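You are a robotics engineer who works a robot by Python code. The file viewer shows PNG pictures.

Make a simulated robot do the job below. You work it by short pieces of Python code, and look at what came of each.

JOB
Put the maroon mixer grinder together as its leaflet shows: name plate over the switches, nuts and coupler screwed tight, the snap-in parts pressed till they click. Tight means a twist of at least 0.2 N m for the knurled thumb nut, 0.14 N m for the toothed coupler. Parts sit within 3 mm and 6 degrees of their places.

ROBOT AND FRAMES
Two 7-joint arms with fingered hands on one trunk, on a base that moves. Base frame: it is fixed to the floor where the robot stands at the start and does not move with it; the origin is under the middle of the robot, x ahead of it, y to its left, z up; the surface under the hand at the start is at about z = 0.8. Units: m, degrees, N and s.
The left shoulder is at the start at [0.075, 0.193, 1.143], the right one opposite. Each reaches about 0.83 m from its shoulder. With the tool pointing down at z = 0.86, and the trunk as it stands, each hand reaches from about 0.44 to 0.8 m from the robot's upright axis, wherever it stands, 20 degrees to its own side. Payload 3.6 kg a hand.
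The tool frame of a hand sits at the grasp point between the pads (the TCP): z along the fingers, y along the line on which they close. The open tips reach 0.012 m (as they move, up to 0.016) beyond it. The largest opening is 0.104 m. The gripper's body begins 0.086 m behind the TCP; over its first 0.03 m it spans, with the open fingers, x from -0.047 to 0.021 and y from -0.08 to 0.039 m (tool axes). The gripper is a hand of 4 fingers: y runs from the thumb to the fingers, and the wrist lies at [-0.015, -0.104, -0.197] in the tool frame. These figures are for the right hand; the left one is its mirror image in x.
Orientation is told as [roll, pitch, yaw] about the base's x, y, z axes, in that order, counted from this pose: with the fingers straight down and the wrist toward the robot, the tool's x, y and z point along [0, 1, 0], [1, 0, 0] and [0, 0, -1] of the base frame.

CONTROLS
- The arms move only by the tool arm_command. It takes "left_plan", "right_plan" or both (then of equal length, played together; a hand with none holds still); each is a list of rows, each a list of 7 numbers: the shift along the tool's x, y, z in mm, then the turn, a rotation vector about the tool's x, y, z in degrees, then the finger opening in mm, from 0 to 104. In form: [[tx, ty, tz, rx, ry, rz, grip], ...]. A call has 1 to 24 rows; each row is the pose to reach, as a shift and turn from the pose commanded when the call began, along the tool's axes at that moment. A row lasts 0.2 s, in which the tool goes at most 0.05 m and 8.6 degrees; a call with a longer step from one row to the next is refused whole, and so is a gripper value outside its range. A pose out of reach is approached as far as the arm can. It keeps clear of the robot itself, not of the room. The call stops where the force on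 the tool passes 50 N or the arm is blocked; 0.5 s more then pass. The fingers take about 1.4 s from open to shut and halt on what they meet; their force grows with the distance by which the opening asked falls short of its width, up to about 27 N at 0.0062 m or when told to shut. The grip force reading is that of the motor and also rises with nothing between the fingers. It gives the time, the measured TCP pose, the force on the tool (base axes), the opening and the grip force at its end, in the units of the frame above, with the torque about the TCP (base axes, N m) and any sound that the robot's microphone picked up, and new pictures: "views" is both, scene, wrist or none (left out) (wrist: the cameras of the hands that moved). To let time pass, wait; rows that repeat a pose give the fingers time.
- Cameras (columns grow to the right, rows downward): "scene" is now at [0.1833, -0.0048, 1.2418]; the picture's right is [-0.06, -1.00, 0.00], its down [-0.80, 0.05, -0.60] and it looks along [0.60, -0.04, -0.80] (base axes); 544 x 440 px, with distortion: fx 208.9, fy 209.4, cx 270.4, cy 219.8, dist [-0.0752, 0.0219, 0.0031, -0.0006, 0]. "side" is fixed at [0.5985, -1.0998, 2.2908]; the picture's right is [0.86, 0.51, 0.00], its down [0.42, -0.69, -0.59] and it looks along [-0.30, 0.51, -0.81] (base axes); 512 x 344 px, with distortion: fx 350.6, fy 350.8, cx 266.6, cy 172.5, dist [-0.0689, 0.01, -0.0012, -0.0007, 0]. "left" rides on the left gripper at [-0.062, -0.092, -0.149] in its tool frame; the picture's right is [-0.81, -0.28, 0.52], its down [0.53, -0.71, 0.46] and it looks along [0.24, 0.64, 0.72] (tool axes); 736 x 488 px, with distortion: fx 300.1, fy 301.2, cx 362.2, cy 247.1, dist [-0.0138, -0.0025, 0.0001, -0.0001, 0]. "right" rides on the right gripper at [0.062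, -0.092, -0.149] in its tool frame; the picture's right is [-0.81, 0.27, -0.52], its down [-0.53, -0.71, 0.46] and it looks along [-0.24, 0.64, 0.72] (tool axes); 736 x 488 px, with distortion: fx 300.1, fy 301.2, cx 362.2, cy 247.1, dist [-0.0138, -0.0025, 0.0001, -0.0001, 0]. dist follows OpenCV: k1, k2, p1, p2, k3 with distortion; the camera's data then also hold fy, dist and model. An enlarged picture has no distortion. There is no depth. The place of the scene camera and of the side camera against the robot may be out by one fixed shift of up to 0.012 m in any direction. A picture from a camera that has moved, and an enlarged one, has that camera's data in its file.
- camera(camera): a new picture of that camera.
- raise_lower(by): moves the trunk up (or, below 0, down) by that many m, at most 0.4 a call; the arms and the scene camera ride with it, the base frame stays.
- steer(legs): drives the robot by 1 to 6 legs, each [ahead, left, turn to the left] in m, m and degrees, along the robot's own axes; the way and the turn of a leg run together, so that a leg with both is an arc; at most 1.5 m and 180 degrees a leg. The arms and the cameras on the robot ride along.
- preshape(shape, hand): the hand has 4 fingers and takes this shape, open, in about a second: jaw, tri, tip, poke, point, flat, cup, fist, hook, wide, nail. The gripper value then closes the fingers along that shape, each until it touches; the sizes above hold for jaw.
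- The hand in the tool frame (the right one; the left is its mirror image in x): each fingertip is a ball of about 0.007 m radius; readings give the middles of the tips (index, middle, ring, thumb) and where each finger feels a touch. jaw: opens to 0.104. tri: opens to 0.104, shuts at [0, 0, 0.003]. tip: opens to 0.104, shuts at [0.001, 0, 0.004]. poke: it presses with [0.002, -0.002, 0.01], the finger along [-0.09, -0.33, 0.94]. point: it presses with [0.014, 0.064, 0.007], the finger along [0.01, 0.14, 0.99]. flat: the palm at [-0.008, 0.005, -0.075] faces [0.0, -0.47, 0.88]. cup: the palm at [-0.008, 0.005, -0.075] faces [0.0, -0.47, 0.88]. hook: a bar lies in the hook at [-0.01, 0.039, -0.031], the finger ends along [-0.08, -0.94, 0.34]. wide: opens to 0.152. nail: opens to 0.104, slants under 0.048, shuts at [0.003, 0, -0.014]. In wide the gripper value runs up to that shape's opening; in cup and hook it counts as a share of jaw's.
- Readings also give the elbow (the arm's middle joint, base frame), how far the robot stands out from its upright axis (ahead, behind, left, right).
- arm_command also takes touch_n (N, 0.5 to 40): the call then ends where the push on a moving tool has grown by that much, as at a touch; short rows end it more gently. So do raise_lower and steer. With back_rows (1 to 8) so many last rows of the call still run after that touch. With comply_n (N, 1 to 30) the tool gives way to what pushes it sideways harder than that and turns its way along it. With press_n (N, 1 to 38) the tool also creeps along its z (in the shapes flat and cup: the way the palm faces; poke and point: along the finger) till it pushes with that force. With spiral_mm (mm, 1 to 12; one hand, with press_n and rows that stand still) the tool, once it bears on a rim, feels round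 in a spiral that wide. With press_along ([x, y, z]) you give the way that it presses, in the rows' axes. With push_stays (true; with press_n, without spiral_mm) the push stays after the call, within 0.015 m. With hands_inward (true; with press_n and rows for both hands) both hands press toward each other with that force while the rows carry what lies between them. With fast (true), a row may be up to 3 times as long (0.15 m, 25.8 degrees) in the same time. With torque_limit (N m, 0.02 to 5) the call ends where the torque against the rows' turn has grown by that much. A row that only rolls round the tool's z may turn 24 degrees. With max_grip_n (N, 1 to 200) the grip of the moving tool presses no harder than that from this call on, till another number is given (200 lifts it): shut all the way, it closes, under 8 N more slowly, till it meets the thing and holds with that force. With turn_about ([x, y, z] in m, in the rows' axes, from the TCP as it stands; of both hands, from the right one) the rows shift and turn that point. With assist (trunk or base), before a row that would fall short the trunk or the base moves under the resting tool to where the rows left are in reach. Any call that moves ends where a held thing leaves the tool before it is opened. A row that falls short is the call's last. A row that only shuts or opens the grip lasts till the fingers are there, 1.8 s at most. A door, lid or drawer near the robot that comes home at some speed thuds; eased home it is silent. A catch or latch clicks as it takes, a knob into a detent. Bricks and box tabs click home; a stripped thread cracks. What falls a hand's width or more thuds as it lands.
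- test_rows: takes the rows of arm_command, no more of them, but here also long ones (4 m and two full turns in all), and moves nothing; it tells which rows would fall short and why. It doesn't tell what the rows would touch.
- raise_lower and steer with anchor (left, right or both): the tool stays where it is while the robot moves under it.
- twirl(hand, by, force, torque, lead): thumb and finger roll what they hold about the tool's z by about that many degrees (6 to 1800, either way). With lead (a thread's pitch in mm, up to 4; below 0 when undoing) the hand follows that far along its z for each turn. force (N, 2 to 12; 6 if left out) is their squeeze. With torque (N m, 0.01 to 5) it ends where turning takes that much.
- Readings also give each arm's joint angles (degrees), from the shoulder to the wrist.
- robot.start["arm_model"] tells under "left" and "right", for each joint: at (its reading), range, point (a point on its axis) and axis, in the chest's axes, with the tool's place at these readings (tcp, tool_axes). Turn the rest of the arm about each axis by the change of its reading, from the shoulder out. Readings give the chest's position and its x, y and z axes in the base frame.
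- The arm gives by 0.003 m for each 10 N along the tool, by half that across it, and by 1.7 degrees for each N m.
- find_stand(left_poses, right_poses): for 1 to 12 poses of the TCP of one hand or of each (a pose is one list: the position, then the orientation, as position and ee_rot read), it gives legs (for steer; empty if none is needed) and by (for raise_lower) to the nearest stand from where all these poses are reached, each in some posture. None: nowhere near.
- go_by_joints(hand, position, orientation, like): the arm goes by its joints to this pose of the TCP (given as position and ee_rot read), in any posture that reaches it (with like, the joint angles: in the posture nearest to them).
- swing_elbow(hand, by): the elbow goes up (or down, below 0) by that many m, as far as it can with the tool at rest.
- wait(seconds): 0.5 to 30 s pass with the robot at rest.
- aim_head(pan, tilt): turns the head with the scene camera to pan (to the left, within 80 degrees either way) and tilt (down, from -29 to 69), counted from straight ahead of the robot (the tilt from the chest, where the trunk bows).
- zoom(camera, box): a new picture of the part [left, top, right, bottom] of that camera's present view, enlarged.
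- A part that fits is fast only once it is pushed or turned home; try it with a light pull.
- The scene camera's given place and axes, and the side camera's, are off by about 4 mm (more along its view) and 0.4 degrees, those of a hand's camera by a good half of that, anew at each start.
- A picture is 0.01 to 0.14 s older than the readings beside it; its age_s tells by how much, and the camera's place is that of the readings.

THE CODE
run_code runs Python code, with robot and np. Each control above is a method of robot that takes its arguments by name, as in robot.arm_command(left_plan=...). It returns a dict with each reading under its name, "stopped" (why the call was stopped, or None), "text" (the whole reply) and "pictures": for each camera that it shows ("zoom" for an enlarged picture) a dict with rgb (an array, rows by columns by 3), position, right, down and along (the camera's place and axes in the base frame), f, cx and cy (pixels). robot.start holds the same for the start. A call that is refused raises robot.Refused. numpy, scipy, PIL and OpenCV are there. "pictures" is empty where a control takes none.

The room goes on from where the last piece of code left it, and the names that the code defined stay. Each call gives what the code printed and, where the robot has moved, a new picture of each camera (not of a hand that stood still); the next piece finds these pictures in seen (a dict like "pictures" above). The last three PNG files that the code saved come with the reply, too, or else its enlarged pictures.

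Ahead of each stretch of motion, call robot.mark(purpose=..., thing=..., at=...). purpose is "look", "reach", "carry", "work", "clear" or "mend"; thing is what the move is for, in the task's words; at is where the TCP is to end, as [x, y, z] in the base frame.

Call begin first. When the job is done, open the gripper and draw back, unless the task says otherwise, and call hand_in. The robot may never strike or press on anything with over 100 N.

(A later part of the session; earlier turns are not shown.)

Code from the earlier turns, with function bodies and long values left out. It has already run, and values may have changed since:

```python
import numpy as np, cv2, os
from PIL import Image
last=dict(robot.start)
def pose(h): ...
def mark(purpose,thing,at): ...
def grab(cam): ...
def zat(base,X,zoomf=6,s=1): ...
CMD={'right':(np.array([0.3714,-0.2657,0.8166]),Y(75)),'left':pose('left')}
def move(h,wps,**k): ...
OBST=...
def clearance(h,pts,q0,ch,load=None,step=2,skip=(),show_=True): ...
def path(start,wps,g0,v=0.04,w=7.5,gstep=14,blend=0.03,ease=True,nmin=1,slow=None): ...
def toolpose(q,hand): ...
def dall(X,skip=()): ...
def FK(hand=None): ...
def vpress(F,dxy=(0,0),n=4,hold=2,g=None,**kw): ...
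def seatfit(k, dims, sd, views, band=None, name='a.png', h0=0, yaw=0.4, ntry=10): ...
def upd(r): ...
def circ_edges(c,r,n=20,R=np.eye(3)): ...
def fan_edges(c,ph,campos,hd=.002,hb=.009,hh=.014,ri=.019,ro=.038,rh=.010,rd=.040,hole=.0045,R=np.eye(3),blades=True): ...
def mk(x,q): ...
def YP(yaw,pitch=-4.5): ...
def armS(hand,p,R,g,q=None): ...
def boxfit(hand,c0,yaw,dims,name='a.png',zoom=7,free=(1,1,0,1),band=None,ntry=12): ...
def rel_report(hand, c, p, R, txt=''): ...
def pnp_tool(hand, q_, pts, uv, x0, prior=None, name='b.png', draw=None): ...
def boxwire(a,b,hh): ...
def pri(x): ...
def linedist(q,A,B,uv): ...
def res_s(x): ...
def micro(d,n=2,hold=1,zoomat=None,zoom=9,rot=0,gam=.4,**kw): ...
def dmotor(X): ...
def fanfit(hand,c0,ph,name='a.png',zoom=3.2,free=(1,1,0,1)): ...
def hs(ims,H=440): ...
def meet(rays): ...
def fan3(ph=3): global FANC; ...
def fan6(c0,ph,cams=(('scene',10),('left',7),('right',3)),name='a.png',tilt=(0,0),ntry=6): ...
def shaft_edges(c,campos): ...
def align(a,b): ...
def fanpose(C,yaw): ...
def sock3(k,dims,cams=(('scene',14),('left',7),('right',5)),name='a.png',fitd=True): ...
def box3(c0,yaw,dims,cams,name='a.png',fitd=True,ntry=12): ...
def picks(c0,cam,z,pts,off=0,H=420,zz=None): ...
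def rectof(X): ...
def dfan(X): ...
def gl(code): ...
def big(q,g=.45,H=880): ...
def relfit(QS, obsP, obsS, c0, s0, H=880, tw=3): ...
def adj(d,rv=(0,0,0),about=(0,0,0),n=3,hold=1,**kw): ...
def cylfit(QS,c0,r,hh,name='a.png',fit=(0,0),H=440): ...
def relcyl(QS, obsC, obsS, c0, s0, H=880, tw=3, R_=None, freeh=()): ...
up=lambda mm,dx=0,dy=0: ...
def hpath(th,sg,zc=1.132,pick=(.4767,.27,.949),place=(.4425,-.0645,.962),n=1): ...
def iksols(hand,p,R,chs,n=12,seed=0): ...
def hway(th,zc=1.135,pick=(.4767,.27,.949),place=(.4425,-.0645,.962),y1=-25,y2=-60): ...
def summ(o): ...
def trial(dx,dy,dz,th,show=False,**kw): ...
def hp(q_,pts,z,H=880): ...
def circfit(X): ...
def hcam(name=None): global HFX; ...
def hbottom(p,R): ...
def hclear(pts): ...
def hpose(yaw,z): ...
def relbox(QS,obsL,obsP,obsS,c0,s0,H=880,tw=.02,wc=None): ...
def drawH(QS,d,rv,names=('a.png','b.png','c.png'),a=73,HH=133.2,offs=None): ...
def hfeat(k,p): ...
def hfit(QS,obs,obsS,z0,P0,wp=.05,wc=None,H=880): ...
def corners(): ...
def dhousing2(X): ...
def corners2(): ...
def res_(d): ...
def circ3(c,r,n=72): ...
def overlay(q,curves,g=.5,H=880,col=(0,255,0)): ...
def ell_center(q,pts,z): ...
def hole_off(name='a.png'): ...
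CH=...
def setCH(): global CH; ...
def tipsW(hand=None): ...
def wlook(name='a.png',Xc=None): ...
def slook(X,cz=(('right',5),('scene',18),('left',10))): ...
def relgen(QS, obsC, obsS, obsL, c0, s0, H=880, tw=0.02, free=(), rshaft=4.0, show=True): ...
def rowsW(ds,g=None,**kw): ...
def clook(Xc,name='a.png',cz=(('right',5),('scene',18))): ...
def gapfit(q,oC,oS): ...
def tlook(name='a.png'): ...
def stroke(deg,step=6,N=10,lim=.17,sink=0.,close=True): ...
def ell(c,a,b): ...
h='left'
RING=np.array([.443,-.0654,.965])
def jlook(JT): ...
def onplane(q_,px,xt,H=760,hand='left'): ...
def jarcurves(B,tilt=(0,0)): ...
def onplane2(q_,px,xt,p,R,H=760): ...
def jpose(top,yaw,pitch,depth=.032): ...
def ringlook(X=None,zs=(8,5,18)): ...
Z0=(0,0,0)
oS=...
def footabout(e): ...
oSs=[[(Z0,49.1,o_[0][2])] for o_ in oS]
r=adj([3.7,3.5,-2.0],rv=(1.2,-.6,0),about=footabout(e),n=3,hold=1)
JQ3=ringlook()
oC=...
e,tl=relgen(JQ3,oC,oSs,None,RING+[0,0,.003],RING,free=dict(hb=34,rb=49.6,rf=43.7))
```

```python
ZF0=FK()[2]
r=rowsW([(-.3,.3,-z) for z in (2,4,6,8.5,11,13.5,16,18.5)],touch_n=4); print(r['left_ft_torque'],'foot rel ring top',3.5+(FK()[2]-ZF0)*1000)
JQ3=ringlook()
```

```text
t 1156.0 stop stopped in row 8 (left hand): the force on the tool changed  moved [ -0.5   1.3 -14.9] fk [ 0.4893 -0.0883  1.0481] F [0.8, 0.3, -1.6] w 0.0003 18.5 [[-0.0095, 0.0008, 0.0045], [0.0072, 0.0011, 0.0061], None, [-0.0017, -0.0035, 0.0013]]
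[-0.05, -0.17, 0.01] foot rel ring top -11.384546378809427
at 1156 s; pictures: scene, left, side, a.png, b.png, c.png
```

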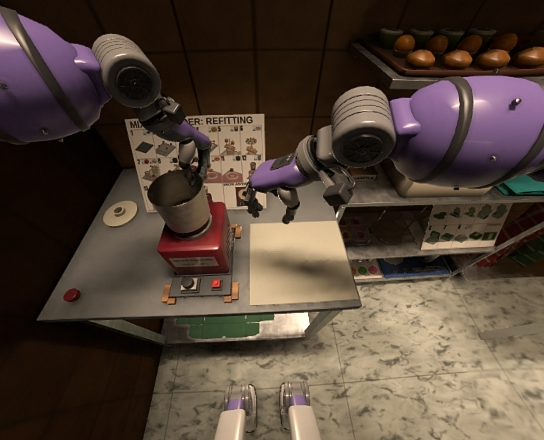

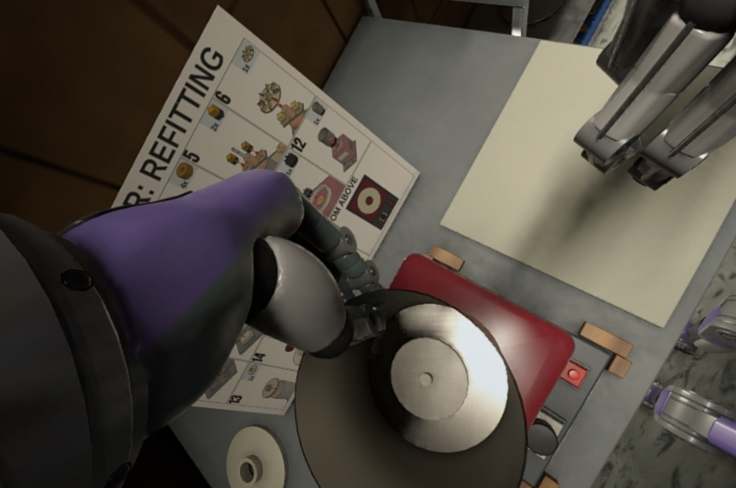

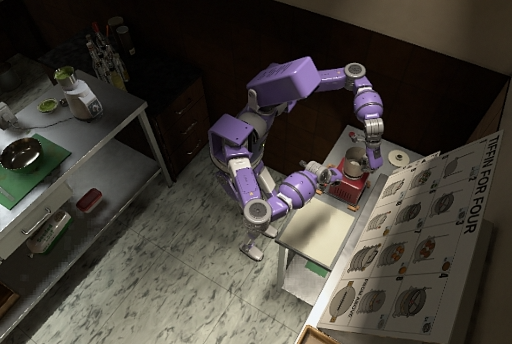

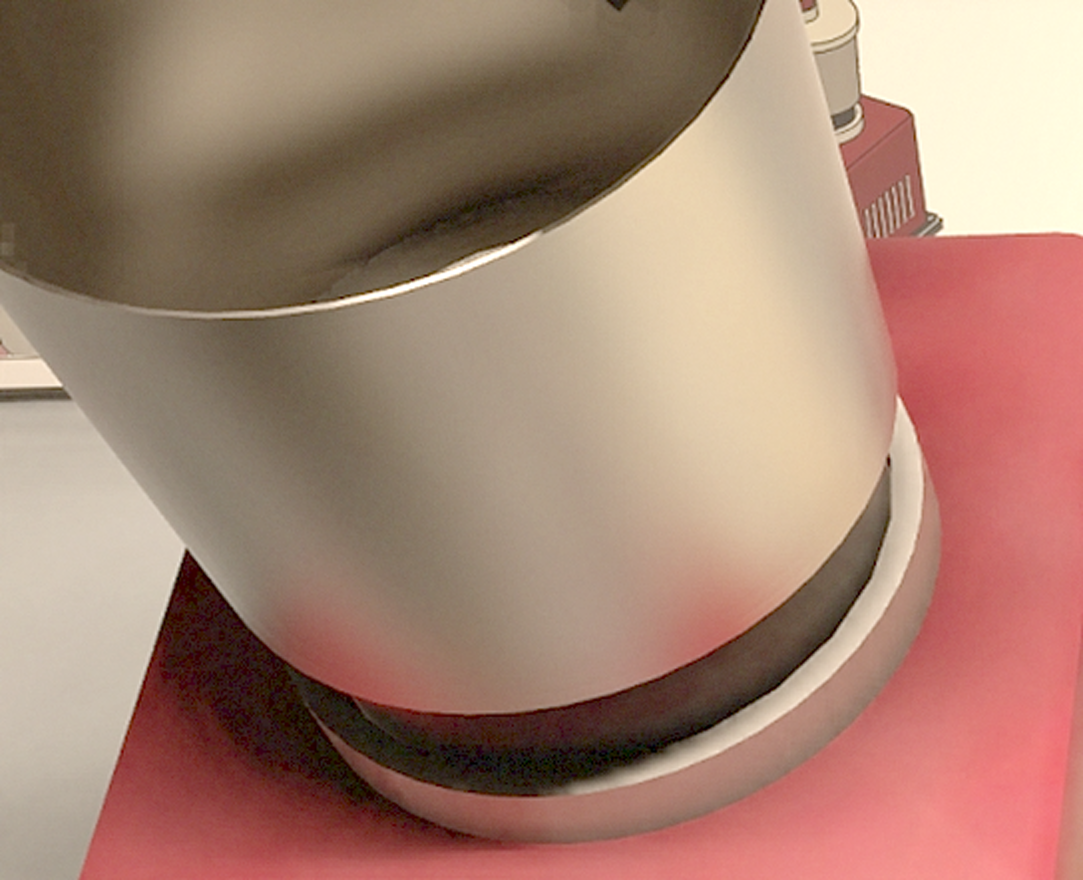

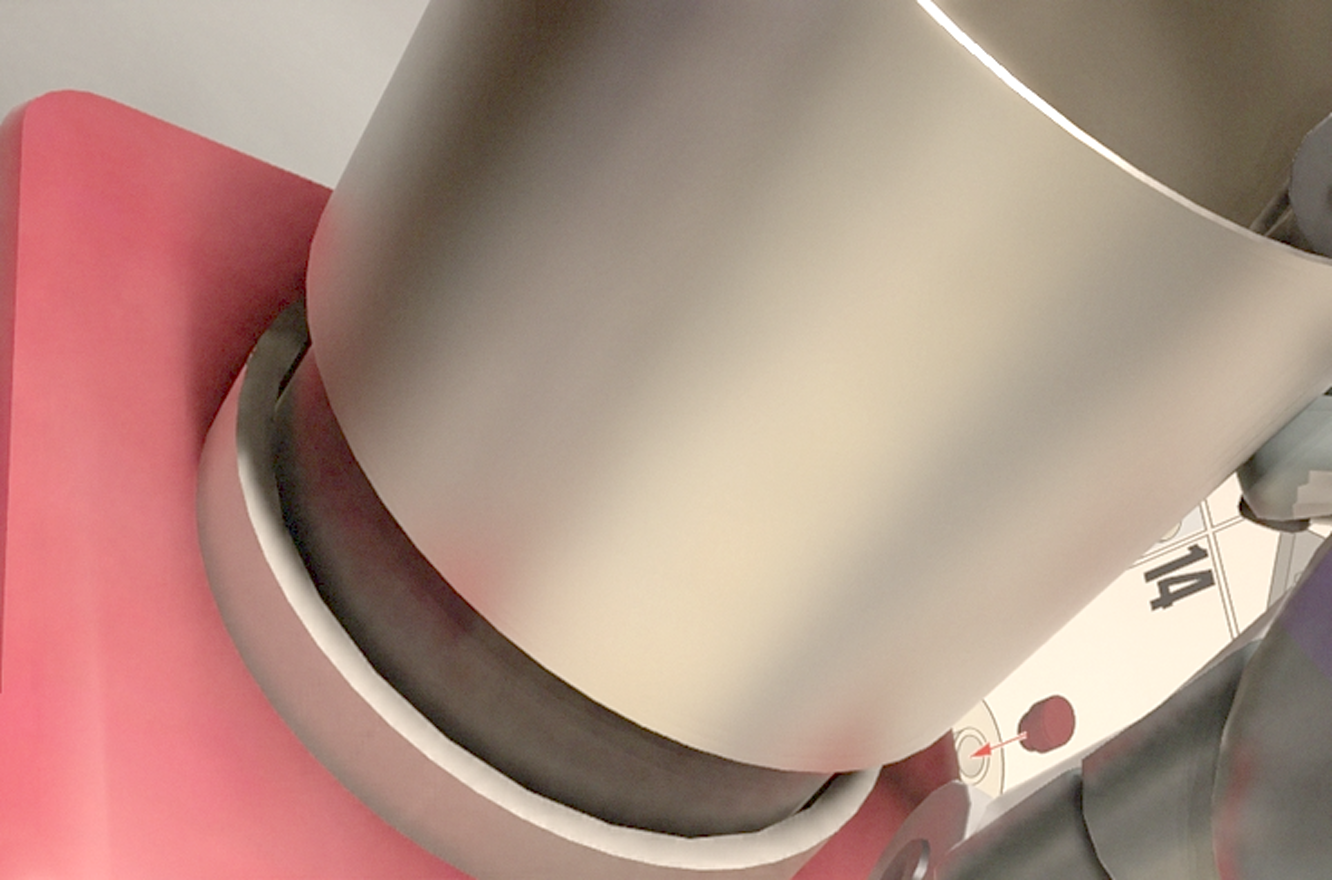

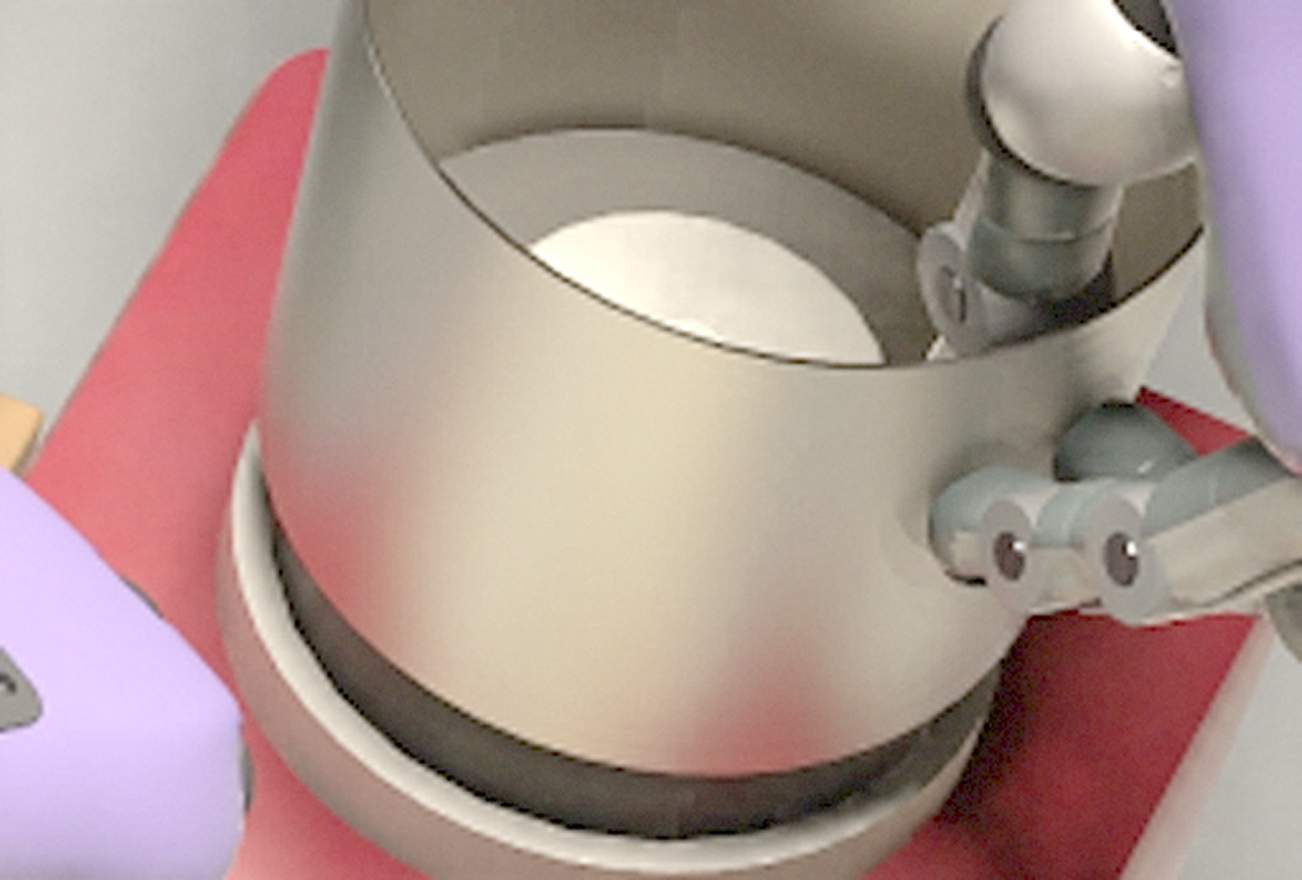

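```python
oC=[[(122.8,53.7,[(20,281),(120,312),(230,320),(370,301),(500,257),(620,182),(720,78)]),(34.3,49.58,[(250,630),(320,682),(400,709),(480,716),(590,701),(700,657),(800,585),(870,497),(896,410)])],
    [(122.8,53.7,[(925,12),(1000,80),(1100,155),(1210,222),(1320,261)]),(34.3,49.58,[(306,280),(318,365),(355,455),(420,552),(510,640),(620,713),(730,759),(830,772),(905,758)])],
    [(122.8,53.7,[(368,40),(415,135),(500,228),(620,312),(760,358),(900,367),(1040,338),(1160,272)]),(34.3,49.58,[(258,430),(278,530),(345,630),(440,705),(560,757),(700,777),(830,762),(940,710)])]]
oSs[1]=[(Z0,49.1,[(u-4,v) for u,v in oS[1][0][2][:-1]])]
e,tl=relgen(JQ3,oC,oSs,None,RING+[0,0,-.012],RING)
```

```text
part - seat (mm) [ -0.46  -0.98 -11.74] tilt [-0.4  0.5] cam off [0.9 0.6 0.7 0.5 0.4 0.1] {} rms 0.31
at 1156 s; pictures: none, as the robot has not moved
```

```python
LID=np.array([.608,.2623,.8277]); CAP=np.array([.324,.279,.828])
S=grab('scene'); SDp=grab('side'); Lp=grab('left')
LQ=[zat(S,LID-[0,0,.01],12),zat(SDp,LID-[0,0,.01],16),zat(Lp,LID-[0,0,.01],5)]
for q,n in zip(LQ,'abc'): Image.fromarray(big(q,.7)).save(n+'.png')
```

```text
at 1156 s; pictures: a.png, b.png, c.png
```

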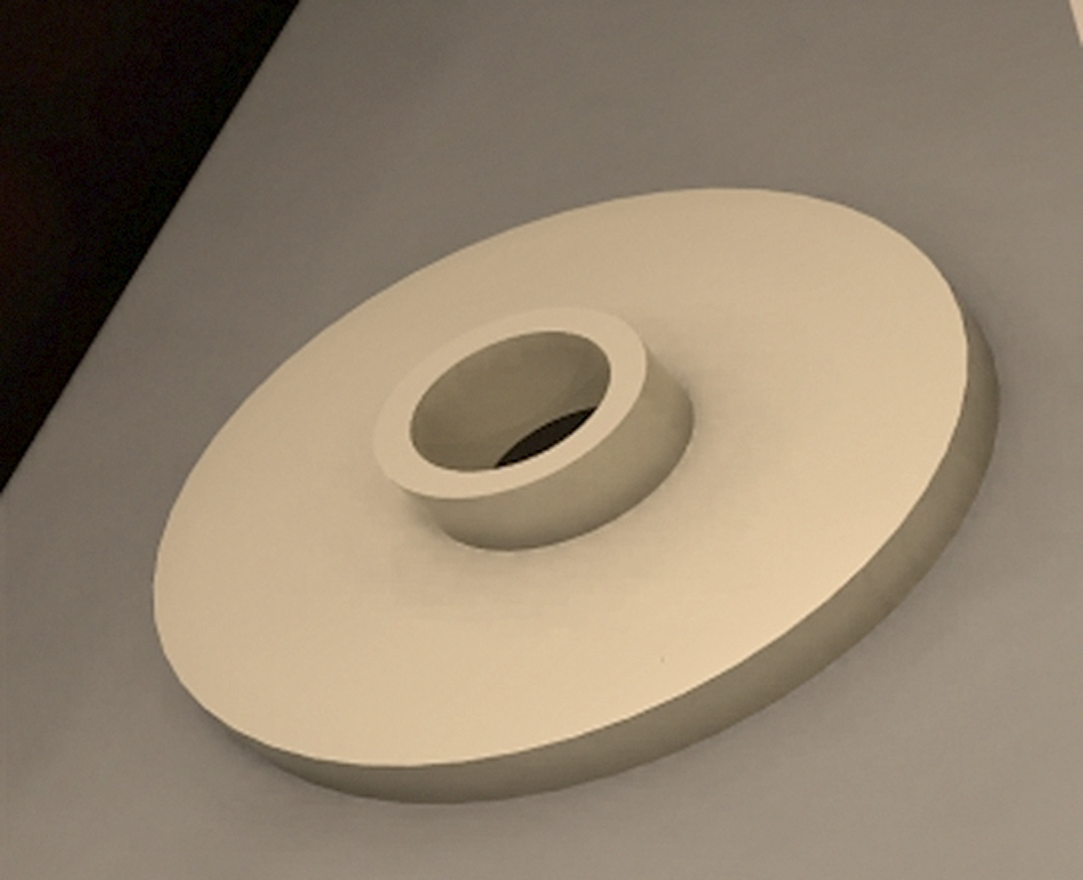

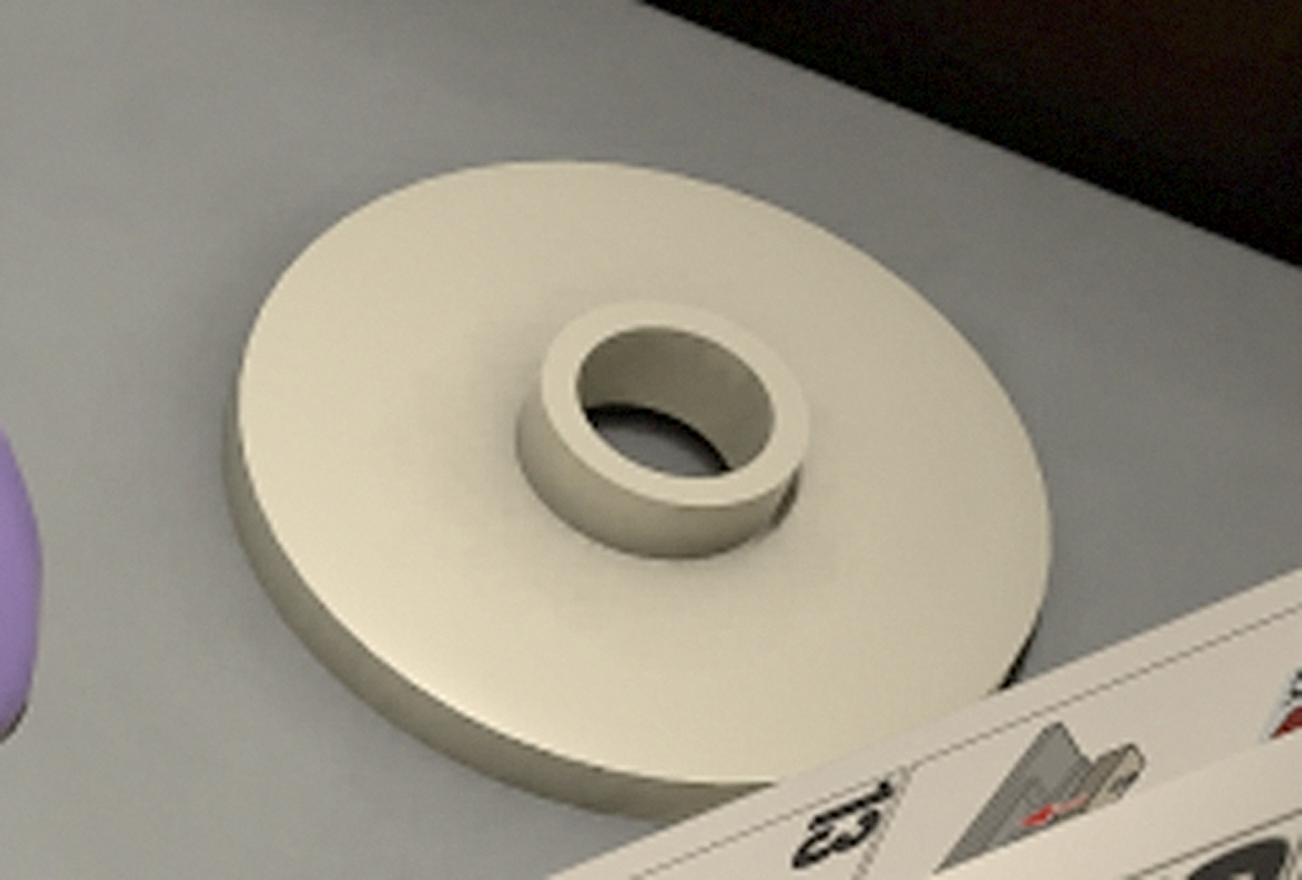

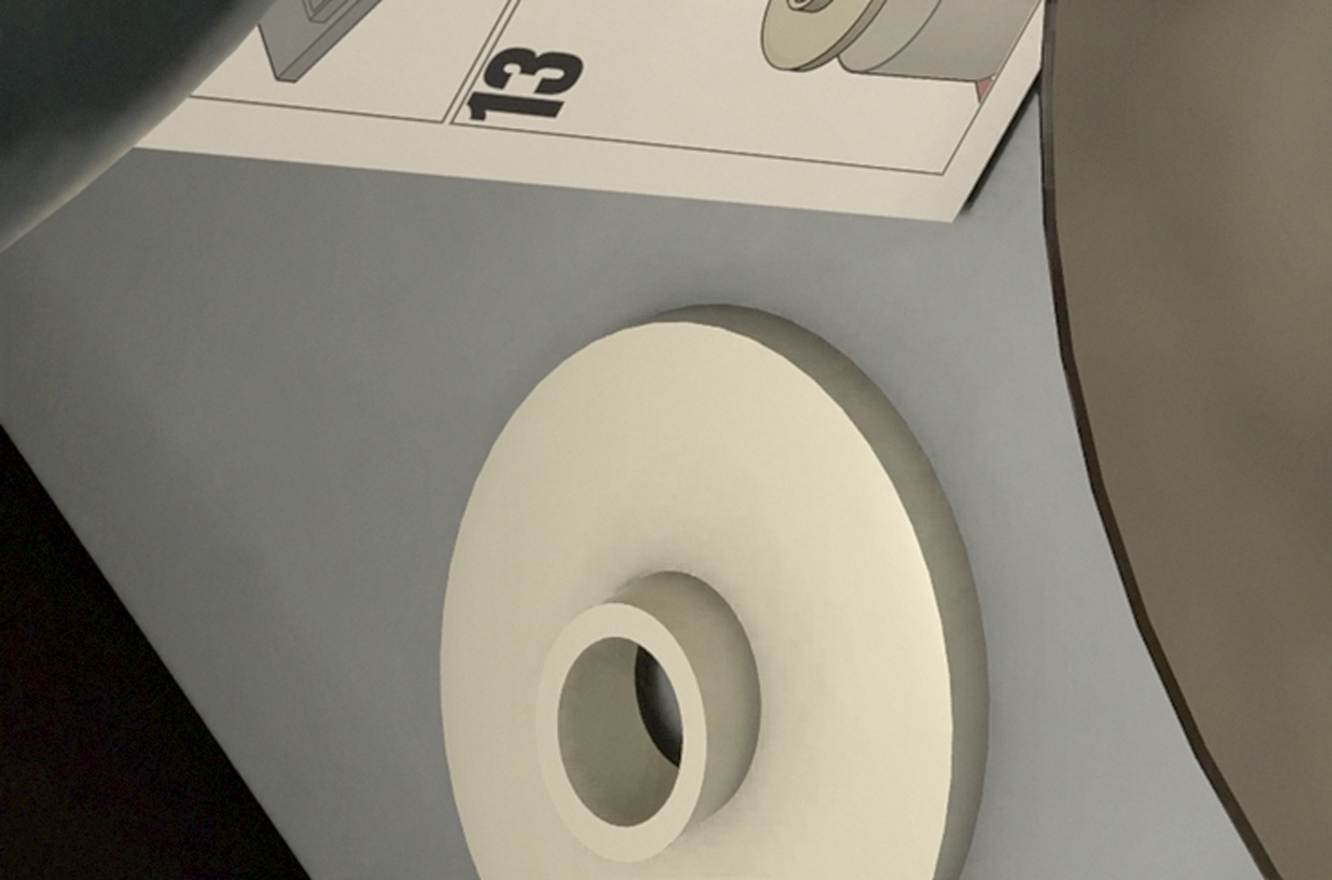

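```python
oL_=[[('ht','r',[(153,590),(190,470),(290,355),(450,255),(620,198),(730,187),(860,212),(945,280),(968,360),(935,470),(820,605),(660,700),(500,755),(390,766),(260,742),(180,680)]),(0,'r',[(998,390),(970,510),(880,620),(740,720),(580,785),(450,803),(330,789)]),
      ('hh','ri',[(411,428),(440,375),(500,340),(555,331),(598,345),(611,378),(585,422),(530,458),(470,472),(425,457)]),('hh','ro',[(373,440),(390,480),(450,498),(540,483),(615,425),(647,360),(625,320),(570,306)]),('ht','ro',[(455,540),(510,551),(600,528),(670,470),(693,415)])],
     [('ht','r',[(238,405),(275,290),(390,192),(560,160),(750,200),(920,320),(1025,455),(1051,550),(1030,635),(760,783),(600,765),(420,680),(290,545)]),(0,'r',[(223,450),(260,575),(370,700),(520,787),(640,818)]),
      ('hh','ri',[(577,385),(600,342),(660,327),(730,352),(773,415),(750,463),(695,477),(620,450)]),('hh','ro',[(541,385),(570,325),(650,301),(760,335),(808,425),(780,485),(705,506),(600,475)]),('ht','ro',[(517,430),(550,505),(620,549),(690,558),(760,535)])],
     [('ht','r',[(441,670),(465,510),(530,390),(610,335),(680,321),(780,355),(870,460),(930,600),(951,730),(940,850),(470,860)]),(0,'r',[(720,304),(820,342),(915,445),(972,590),(990,720),(972,850)]),
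      ('hh','ri',[(557,720),(575,660),(618,637),(660,662),(682,740),(665,803),(625,827),(578,795)]),('hh','ro',[(535,720),(560,635),(615,603),(675,640),(707,740),(685,830),(630,862),(565,820)]),('ht','ro',[(668,571),(725,600),(760,700),(745,780)])]]
LB=np.array([.608,.2623,.8045])
e,tl=relgen(LQ,oL_,[[],[],[]],None,LB,LB,tw=1,free=dict(ht=10,hh=23,r=56,ri=13.9,ro=19.2))
for q,o_ in zip(LQ,oL_): print(circfit(hp(q,o_[1][2],.8045)),circfit(hp(q,o_[0][2],.8145)),circfit(hp(q,o_[2][2],.8275)))
```

```text
part - seat (mm) [-5.89 -8.46 -1.03] tilt [-0.4  0.4] cam off [ -6.6  -5.5  10.5  -2.4 -11.1   4.8] {'ht': 10.1, 'hh': 24.54, 'r': 57.46, 'ri': 13.86, 'ro': 18.79} rms 0.55
(array([0.607 , 0.2603]), 0.0574) (array([0.6071, 0.2604]), 0.0575) (array([0.6088, 0.262 ]), 0.014)
(array([0.6105, 0.2624]), 0.0588) (array([0.6093, 0.2601]), 0.057) (array([0.6095, 0.2624]), 0.0138)
(array([0.6081, 0.2651]), 0.0592) (array([0.6079, 0.2628]), 0.0575) (array([0.6087, 0.2643]), 0.014)
at 1156 s; pictures: none, as the robot has not moved
```

```python
def cyl_d(X,c,r,z0,z1):
    dr=np.hypot(X[0]-c[0],X[1]-c[1])-r; dz=max(z0-X[2],X[2]-z1); return np.hypot(max(dr,0),max(dz,0))+min(max(dr,dz),0)
OBST['jar']=lambda X: cyl_d(X,RING,.054,.952,1.075); OBST.pop('motor',None)
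LID=np.array([.6082,.2622,.8285]); CMD[h]=(.5*FK()+.5*pose(h)[0],pose(h)[1]); c0,R0_=CMD[h]; q0=np.array(last['left_joint angles'])
for yl,yp in ((25,-30),(10,-30),(35,-10)):
    Rl=YP(yl,-2); Pl=np.array([LID[0],LID[1],.8265]); Pp=np.array([RING[0],RING[1],1.0895])
    wps=[(c0+[0,0,.06],R0_,30),(np.array([.535,.05,1.10]),YP(-12,12),44),(Pl+[-.004,-.006,.11],Rl,54),(Pl+[0,0,.04],Rl,54),(Pl,Rl,50),(Pl+[-.004,-.006,.08],Rl,38),(np.array([.51,.08,1.125]),YP((yl+yp)/2,-2),38),(Pp+[0,0,.03],YP(yp,-2),38),(Pp,YP(yp,-2),38)]
    print(yl,yp); pts=path(CMD[h],wps,30,blend=.04); o=clearance(h,pts[2:],q0,CH,step=6)
```

```text
25 -30
0 [ 0.502 -0.051  1.106] [120  49 -96 100  89 -75  26] e0 m40 elb [0.27 0.18 1.31] jar/tip 22
6 [0.567 0.146 1.024] [ 111   64 -100   87   73  -56   35] e0 m47 elb [0.21 0.23 1.27] wall/elbow 74
12 [0.608 0.262 0.848] [  88   50 -104   48   69  -27   46] e0 m43 elb [0.25 0.19 1.18] wall/mcp 54
18 [0.562 0.178 1.004] [ 108   69 -102   92   61  -48   49] e0 m45 elb [0.18 0.25 1.26] wall/elbow 59
24 [0.481 0.017 1.123] [121  72 -95 120  74 -63  39] e0 m24 elb [0.16 0.25 1.29] jar/tip 49
28 [ 0.443 -0.065  1.09 ] [117  67 -97 129  71 -57  38] e0 m15 elb [0.19 0.24 1.28] jar/tip 4
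  min: wall/elbow@21 51, back/pip@12 206, leaf/tip@8 71, housing/tip@28 113, jar/tip@28 4, table/pip@12 69, trunk/@27 167 | margin 15 err 0.1
10 -30
0 [ 0.502 -0.051  1.106] [120  49 -96 100  89 -75  26] e0 m40 elb [0.27 0.18 1.31] jar/tip 22
6 [0.567 0.146 1.024] [110  64 -99  85  79 -54  24] e0 m48 elb [0.2  0.24 1.26] wall/elbow 73
12 [0.608 0.262 0.848] [ 84  50 -95  41  97 -24   1] e0 m39 elb [0.25 0.19 1.17] wall/mcp 55
18 [0.562 0.178 1.004] [ 108   70 -103   89   72  -42   29] e0 m44 elb [0.17 0.25 1.26] wall/elbow 57
24 [0.481 0.017 1.123] [122  72 -96 119  78 -60  32] e0 m25 elb [0.16 0.26 1.29] jar/tip 49
28 [ 0.443 -0.065  1.09 ] [118  67 -98 129  71 -57  39] e0 m15 elb [0.19 0.24 1.29] jar/tip 4
  min: wall/elbow@21 49, back/pip@12 205, leaf/tip@9 68, housing/tip@28 113, jar/tip@28 4, table/pip@12 69, trunk/@27 167 | margin 15 err 0.1
35 -10
0 [ 0.502 -0.051  1.106] [120  49 -96 100  89 -75  26] e0 m40 elb [0.27 0.18 1.31] jar/tip 22
6 [0.567 0.146 1.024] [ 111   63 -101   88   70  -58   41] e0 m46 elb [0.21 0.23 1.27] wall/elbow 76
12 [0.608 0.262 0.848] [  89   48 -105   49   59  -33   64] e0 m42 elb [0.26 0.18 1.18] wall/mcp 54
18 [0.562 0.178 1.004] [ 109   67 -103   94   54  -57   66] e0 m44 elb [0.19 0.24 1.26] wall/elbow 65
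24 [0.481 0.017 1.123] [122  68 -96 124  65 -73  62] e0 m20 elb [0.18 0.25 1.3 ] jar/tip 45
28 [ 0.443 -0.065  1.09 ] [118  62 -98 133  59 -70  67] e0 m11 elb [0.21 0.23 1.29] jar/tip 4
  min: wall/mcp@12 54, back/pip@12 208, leaf/tip@8 73, housing/tip@28 113, jar/tip@28 4, table/pip@12 69, trunk/@27 153 | margin 11 err 0.1
at 1156 s; pictures: none, as the robot has not moved
```

```python
mark('clear','jar',c0+[0,0,.06])
r=rowsW([(0,0,-1.5,0),(0,0,-1.5,14),(0,0,3,26)])
c0,R0_=CMD[h]; Rl=YP(30,-2); Pl=np.array([LID[0],LID[1],.8265])
wps=[(c0+[0,0,.06],R0_,30),(np.array([.535,.05,1.10]),YP(-12,12),44),(Pl+[-.004,-.006,.11],Rl,56),(Pl+[0,0,.03],Rl,56)]
mark('reach','lid',Pl)
r=move(h,wps,blend=.035); print(r['left_fingertips'],FK())
JQ3=[zat(grab(c),RING+[0,0,.05],z) for c,z in zip(('scene','right','side'),(5.5,3,13))]
for q,n in zip(JQ3[:2],'ab'): Image.fromarray(overlay(q,jarcurves(RING-[0,0,.013])[1:]+[circ3(RING,.0491,48)],.5)).save(n+'.png')
LQ=[zat(grab('left'),LID,2.6),zat(grab('scene'),LID,12)]
T=tipsW()
Image.fromarray(np.hstack([overlay(q,[circ3(LID,.019,36),circ3(LID,.0139,36),T[[0,1,3]]],.7,640) for q in LQ])).save('c.png')
```

```text
t 1157.8 stop  moved [-0.   0.1  1.8] fk [ 0.4893 -0.0882  1.0499] F [0.2, -0.1, 0.2] w 0.0279 0.0 None
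t=1161.5 stop=None pos=[0.6073, 0.2611, 0.8597] rot=[0.0, -1.9, 30.2] F=[-0.1, -1.3, 0.8] T=[0.0, 0.01, 0.01] w=0.0552 g=0.1
   q=[89.9, 51.1, -103.9, 52.1, 61.6, -31.7, 57.0] elbow=[0.248, 0.1911, 1.1861]
   > left joints allow a turn about the tool's z of: [10.0, -50.0]
   meas-cmd [-0.9 -1.1  3.2]
[[-0.0091, 0.0347, 0.0036], [0.008, 0.0347, 0.0038], [0.0261, -0.0069, -0.0556], [0.001, -0.0356, 0.0028]] [0.6072 0.2628 0.8616]
at 1161 s; pictures: scene, left, side, a.png, b.png, c.png
```

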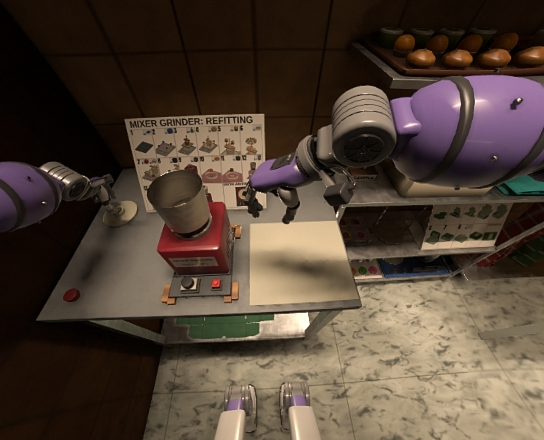

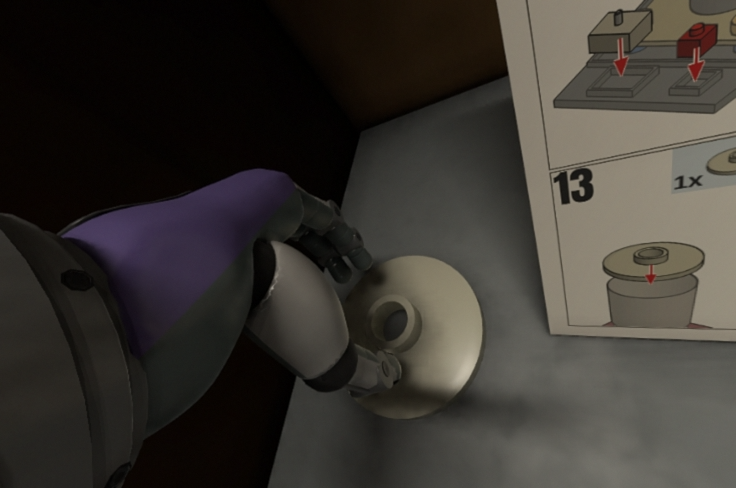

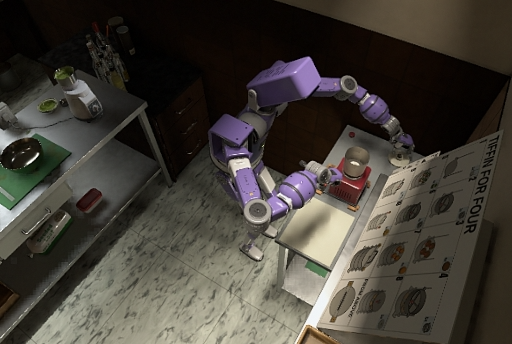

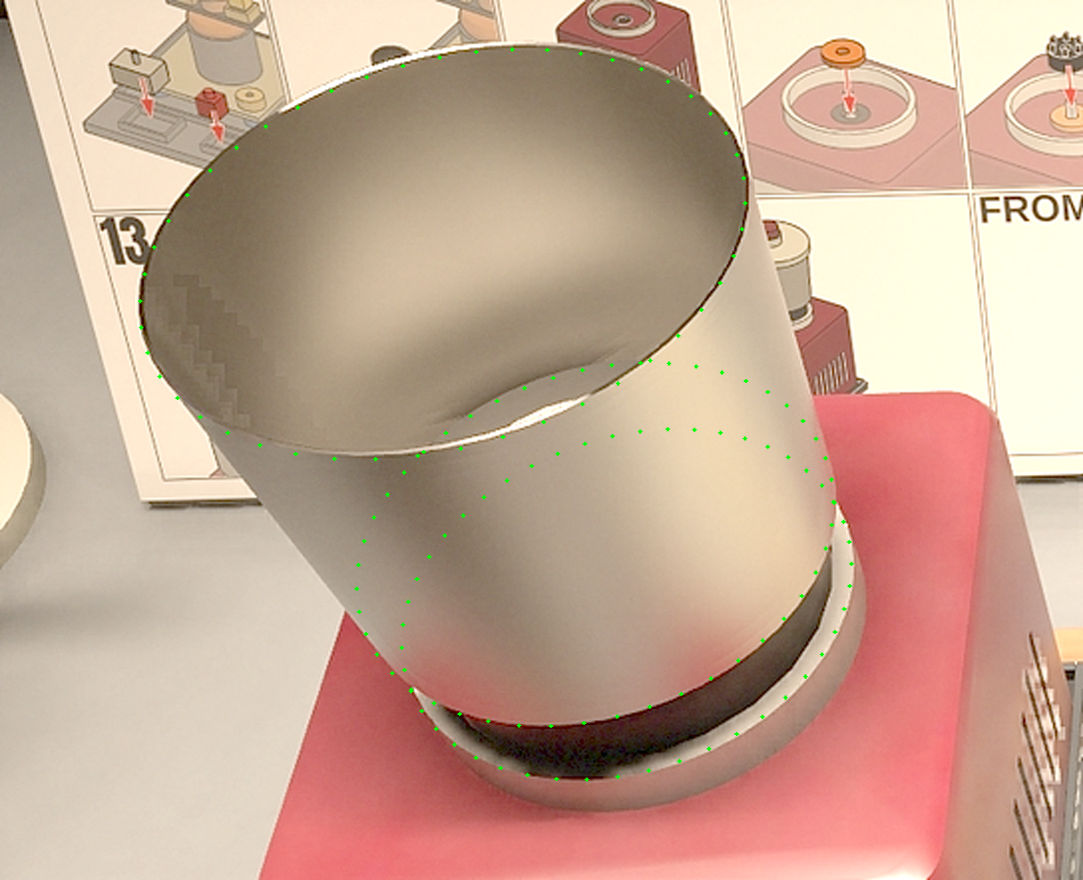

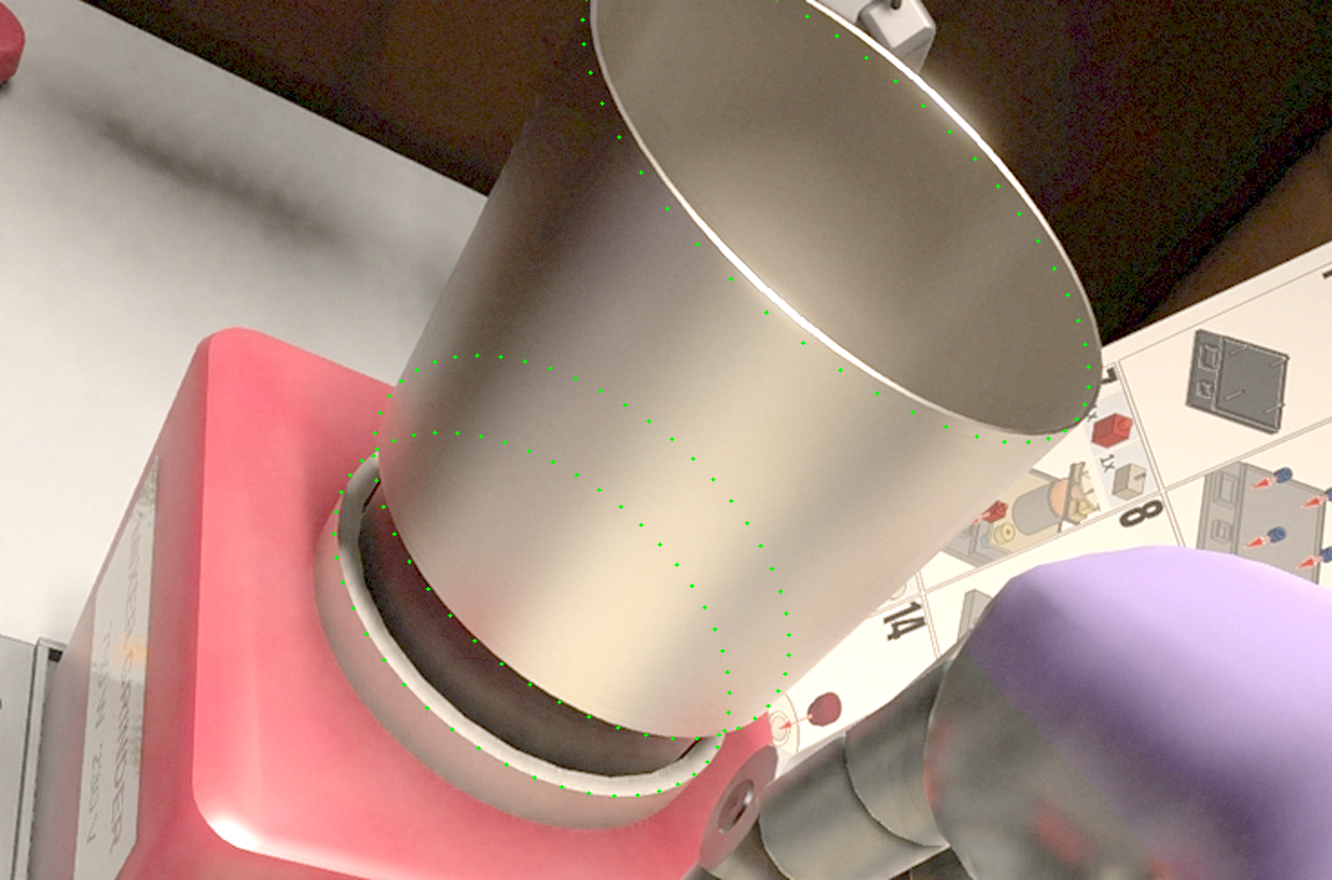

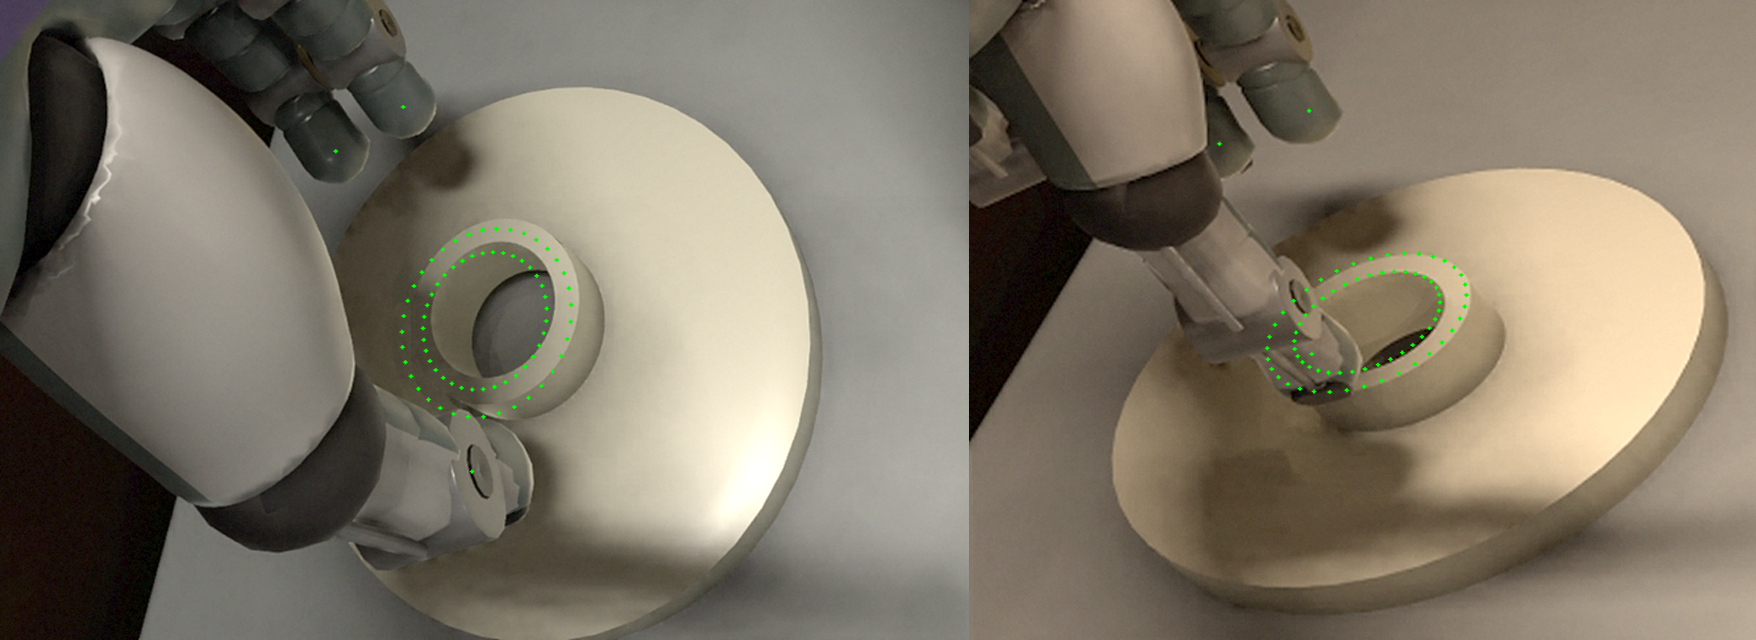

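```python
oC=[[(122.8,53.7,[(140,300),(160,225),(235,138),(350,76),(500,42),(620,55),(715,112),(748,190),(725,275),(650,355),(520,428),(380,456),(260,440),(175,392)]),(34.3,49.58,[(420,690),(480,716),(560,726),(650,708),(740,658),(810,585),(835,520)])],
    [(122.8,53.7,[(591,10),(605,80),(660,178),(750,285),(850,365),(950,417),(1030,436),(1085,415),(1101,360),(1075,268),(1010,168),(920,76)]),(34.3,49.58,[(380,450),(392,510),(440,595),(520,672),(610,722),(690,738),(750,725)])]]
oS2=[[(Z0,49.1,[(425,712),(480,760),(570,779),(660,768),(760,720),(830,645),(855,570)])],[(Z0,49.1,[(345,495),(338,540),(355,610),(410,690),(490,755),(570,790),(640,795),(700,770)])]]
e,tl=relgen(JQ3[:2],oC,oS2,None,RING+[0,0,-.012],RING)
c,rr=circfit(hp(LQ[0],[(431,322),(445,275),(480,246),(510,242),(545,266),(554,300),(540,345),(510,372),(480,377),(445,360)],.8285,640)); pp,_=toolpose(LQ[0],h); print(c,rr,pp,np.round((c-pp[:2])*1000,1))
```

```text
part - seat (mm) [ -0.7   -0.86 -10.27] tilt [ 0.2 -0.2] cam off [0.5 0.3 1.  0.7] {} rms 0.41
[0.6104 0.2607] 0.0138 [0.6073 0.2617 0.8594] [ 3.1 -1. ]
at 1161 s; pictures: none, as the robot has not moved
```

```python
JQ4=ringlook()
```

```text
at 1161 s; pictures: a.png, b.png, c.png
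```

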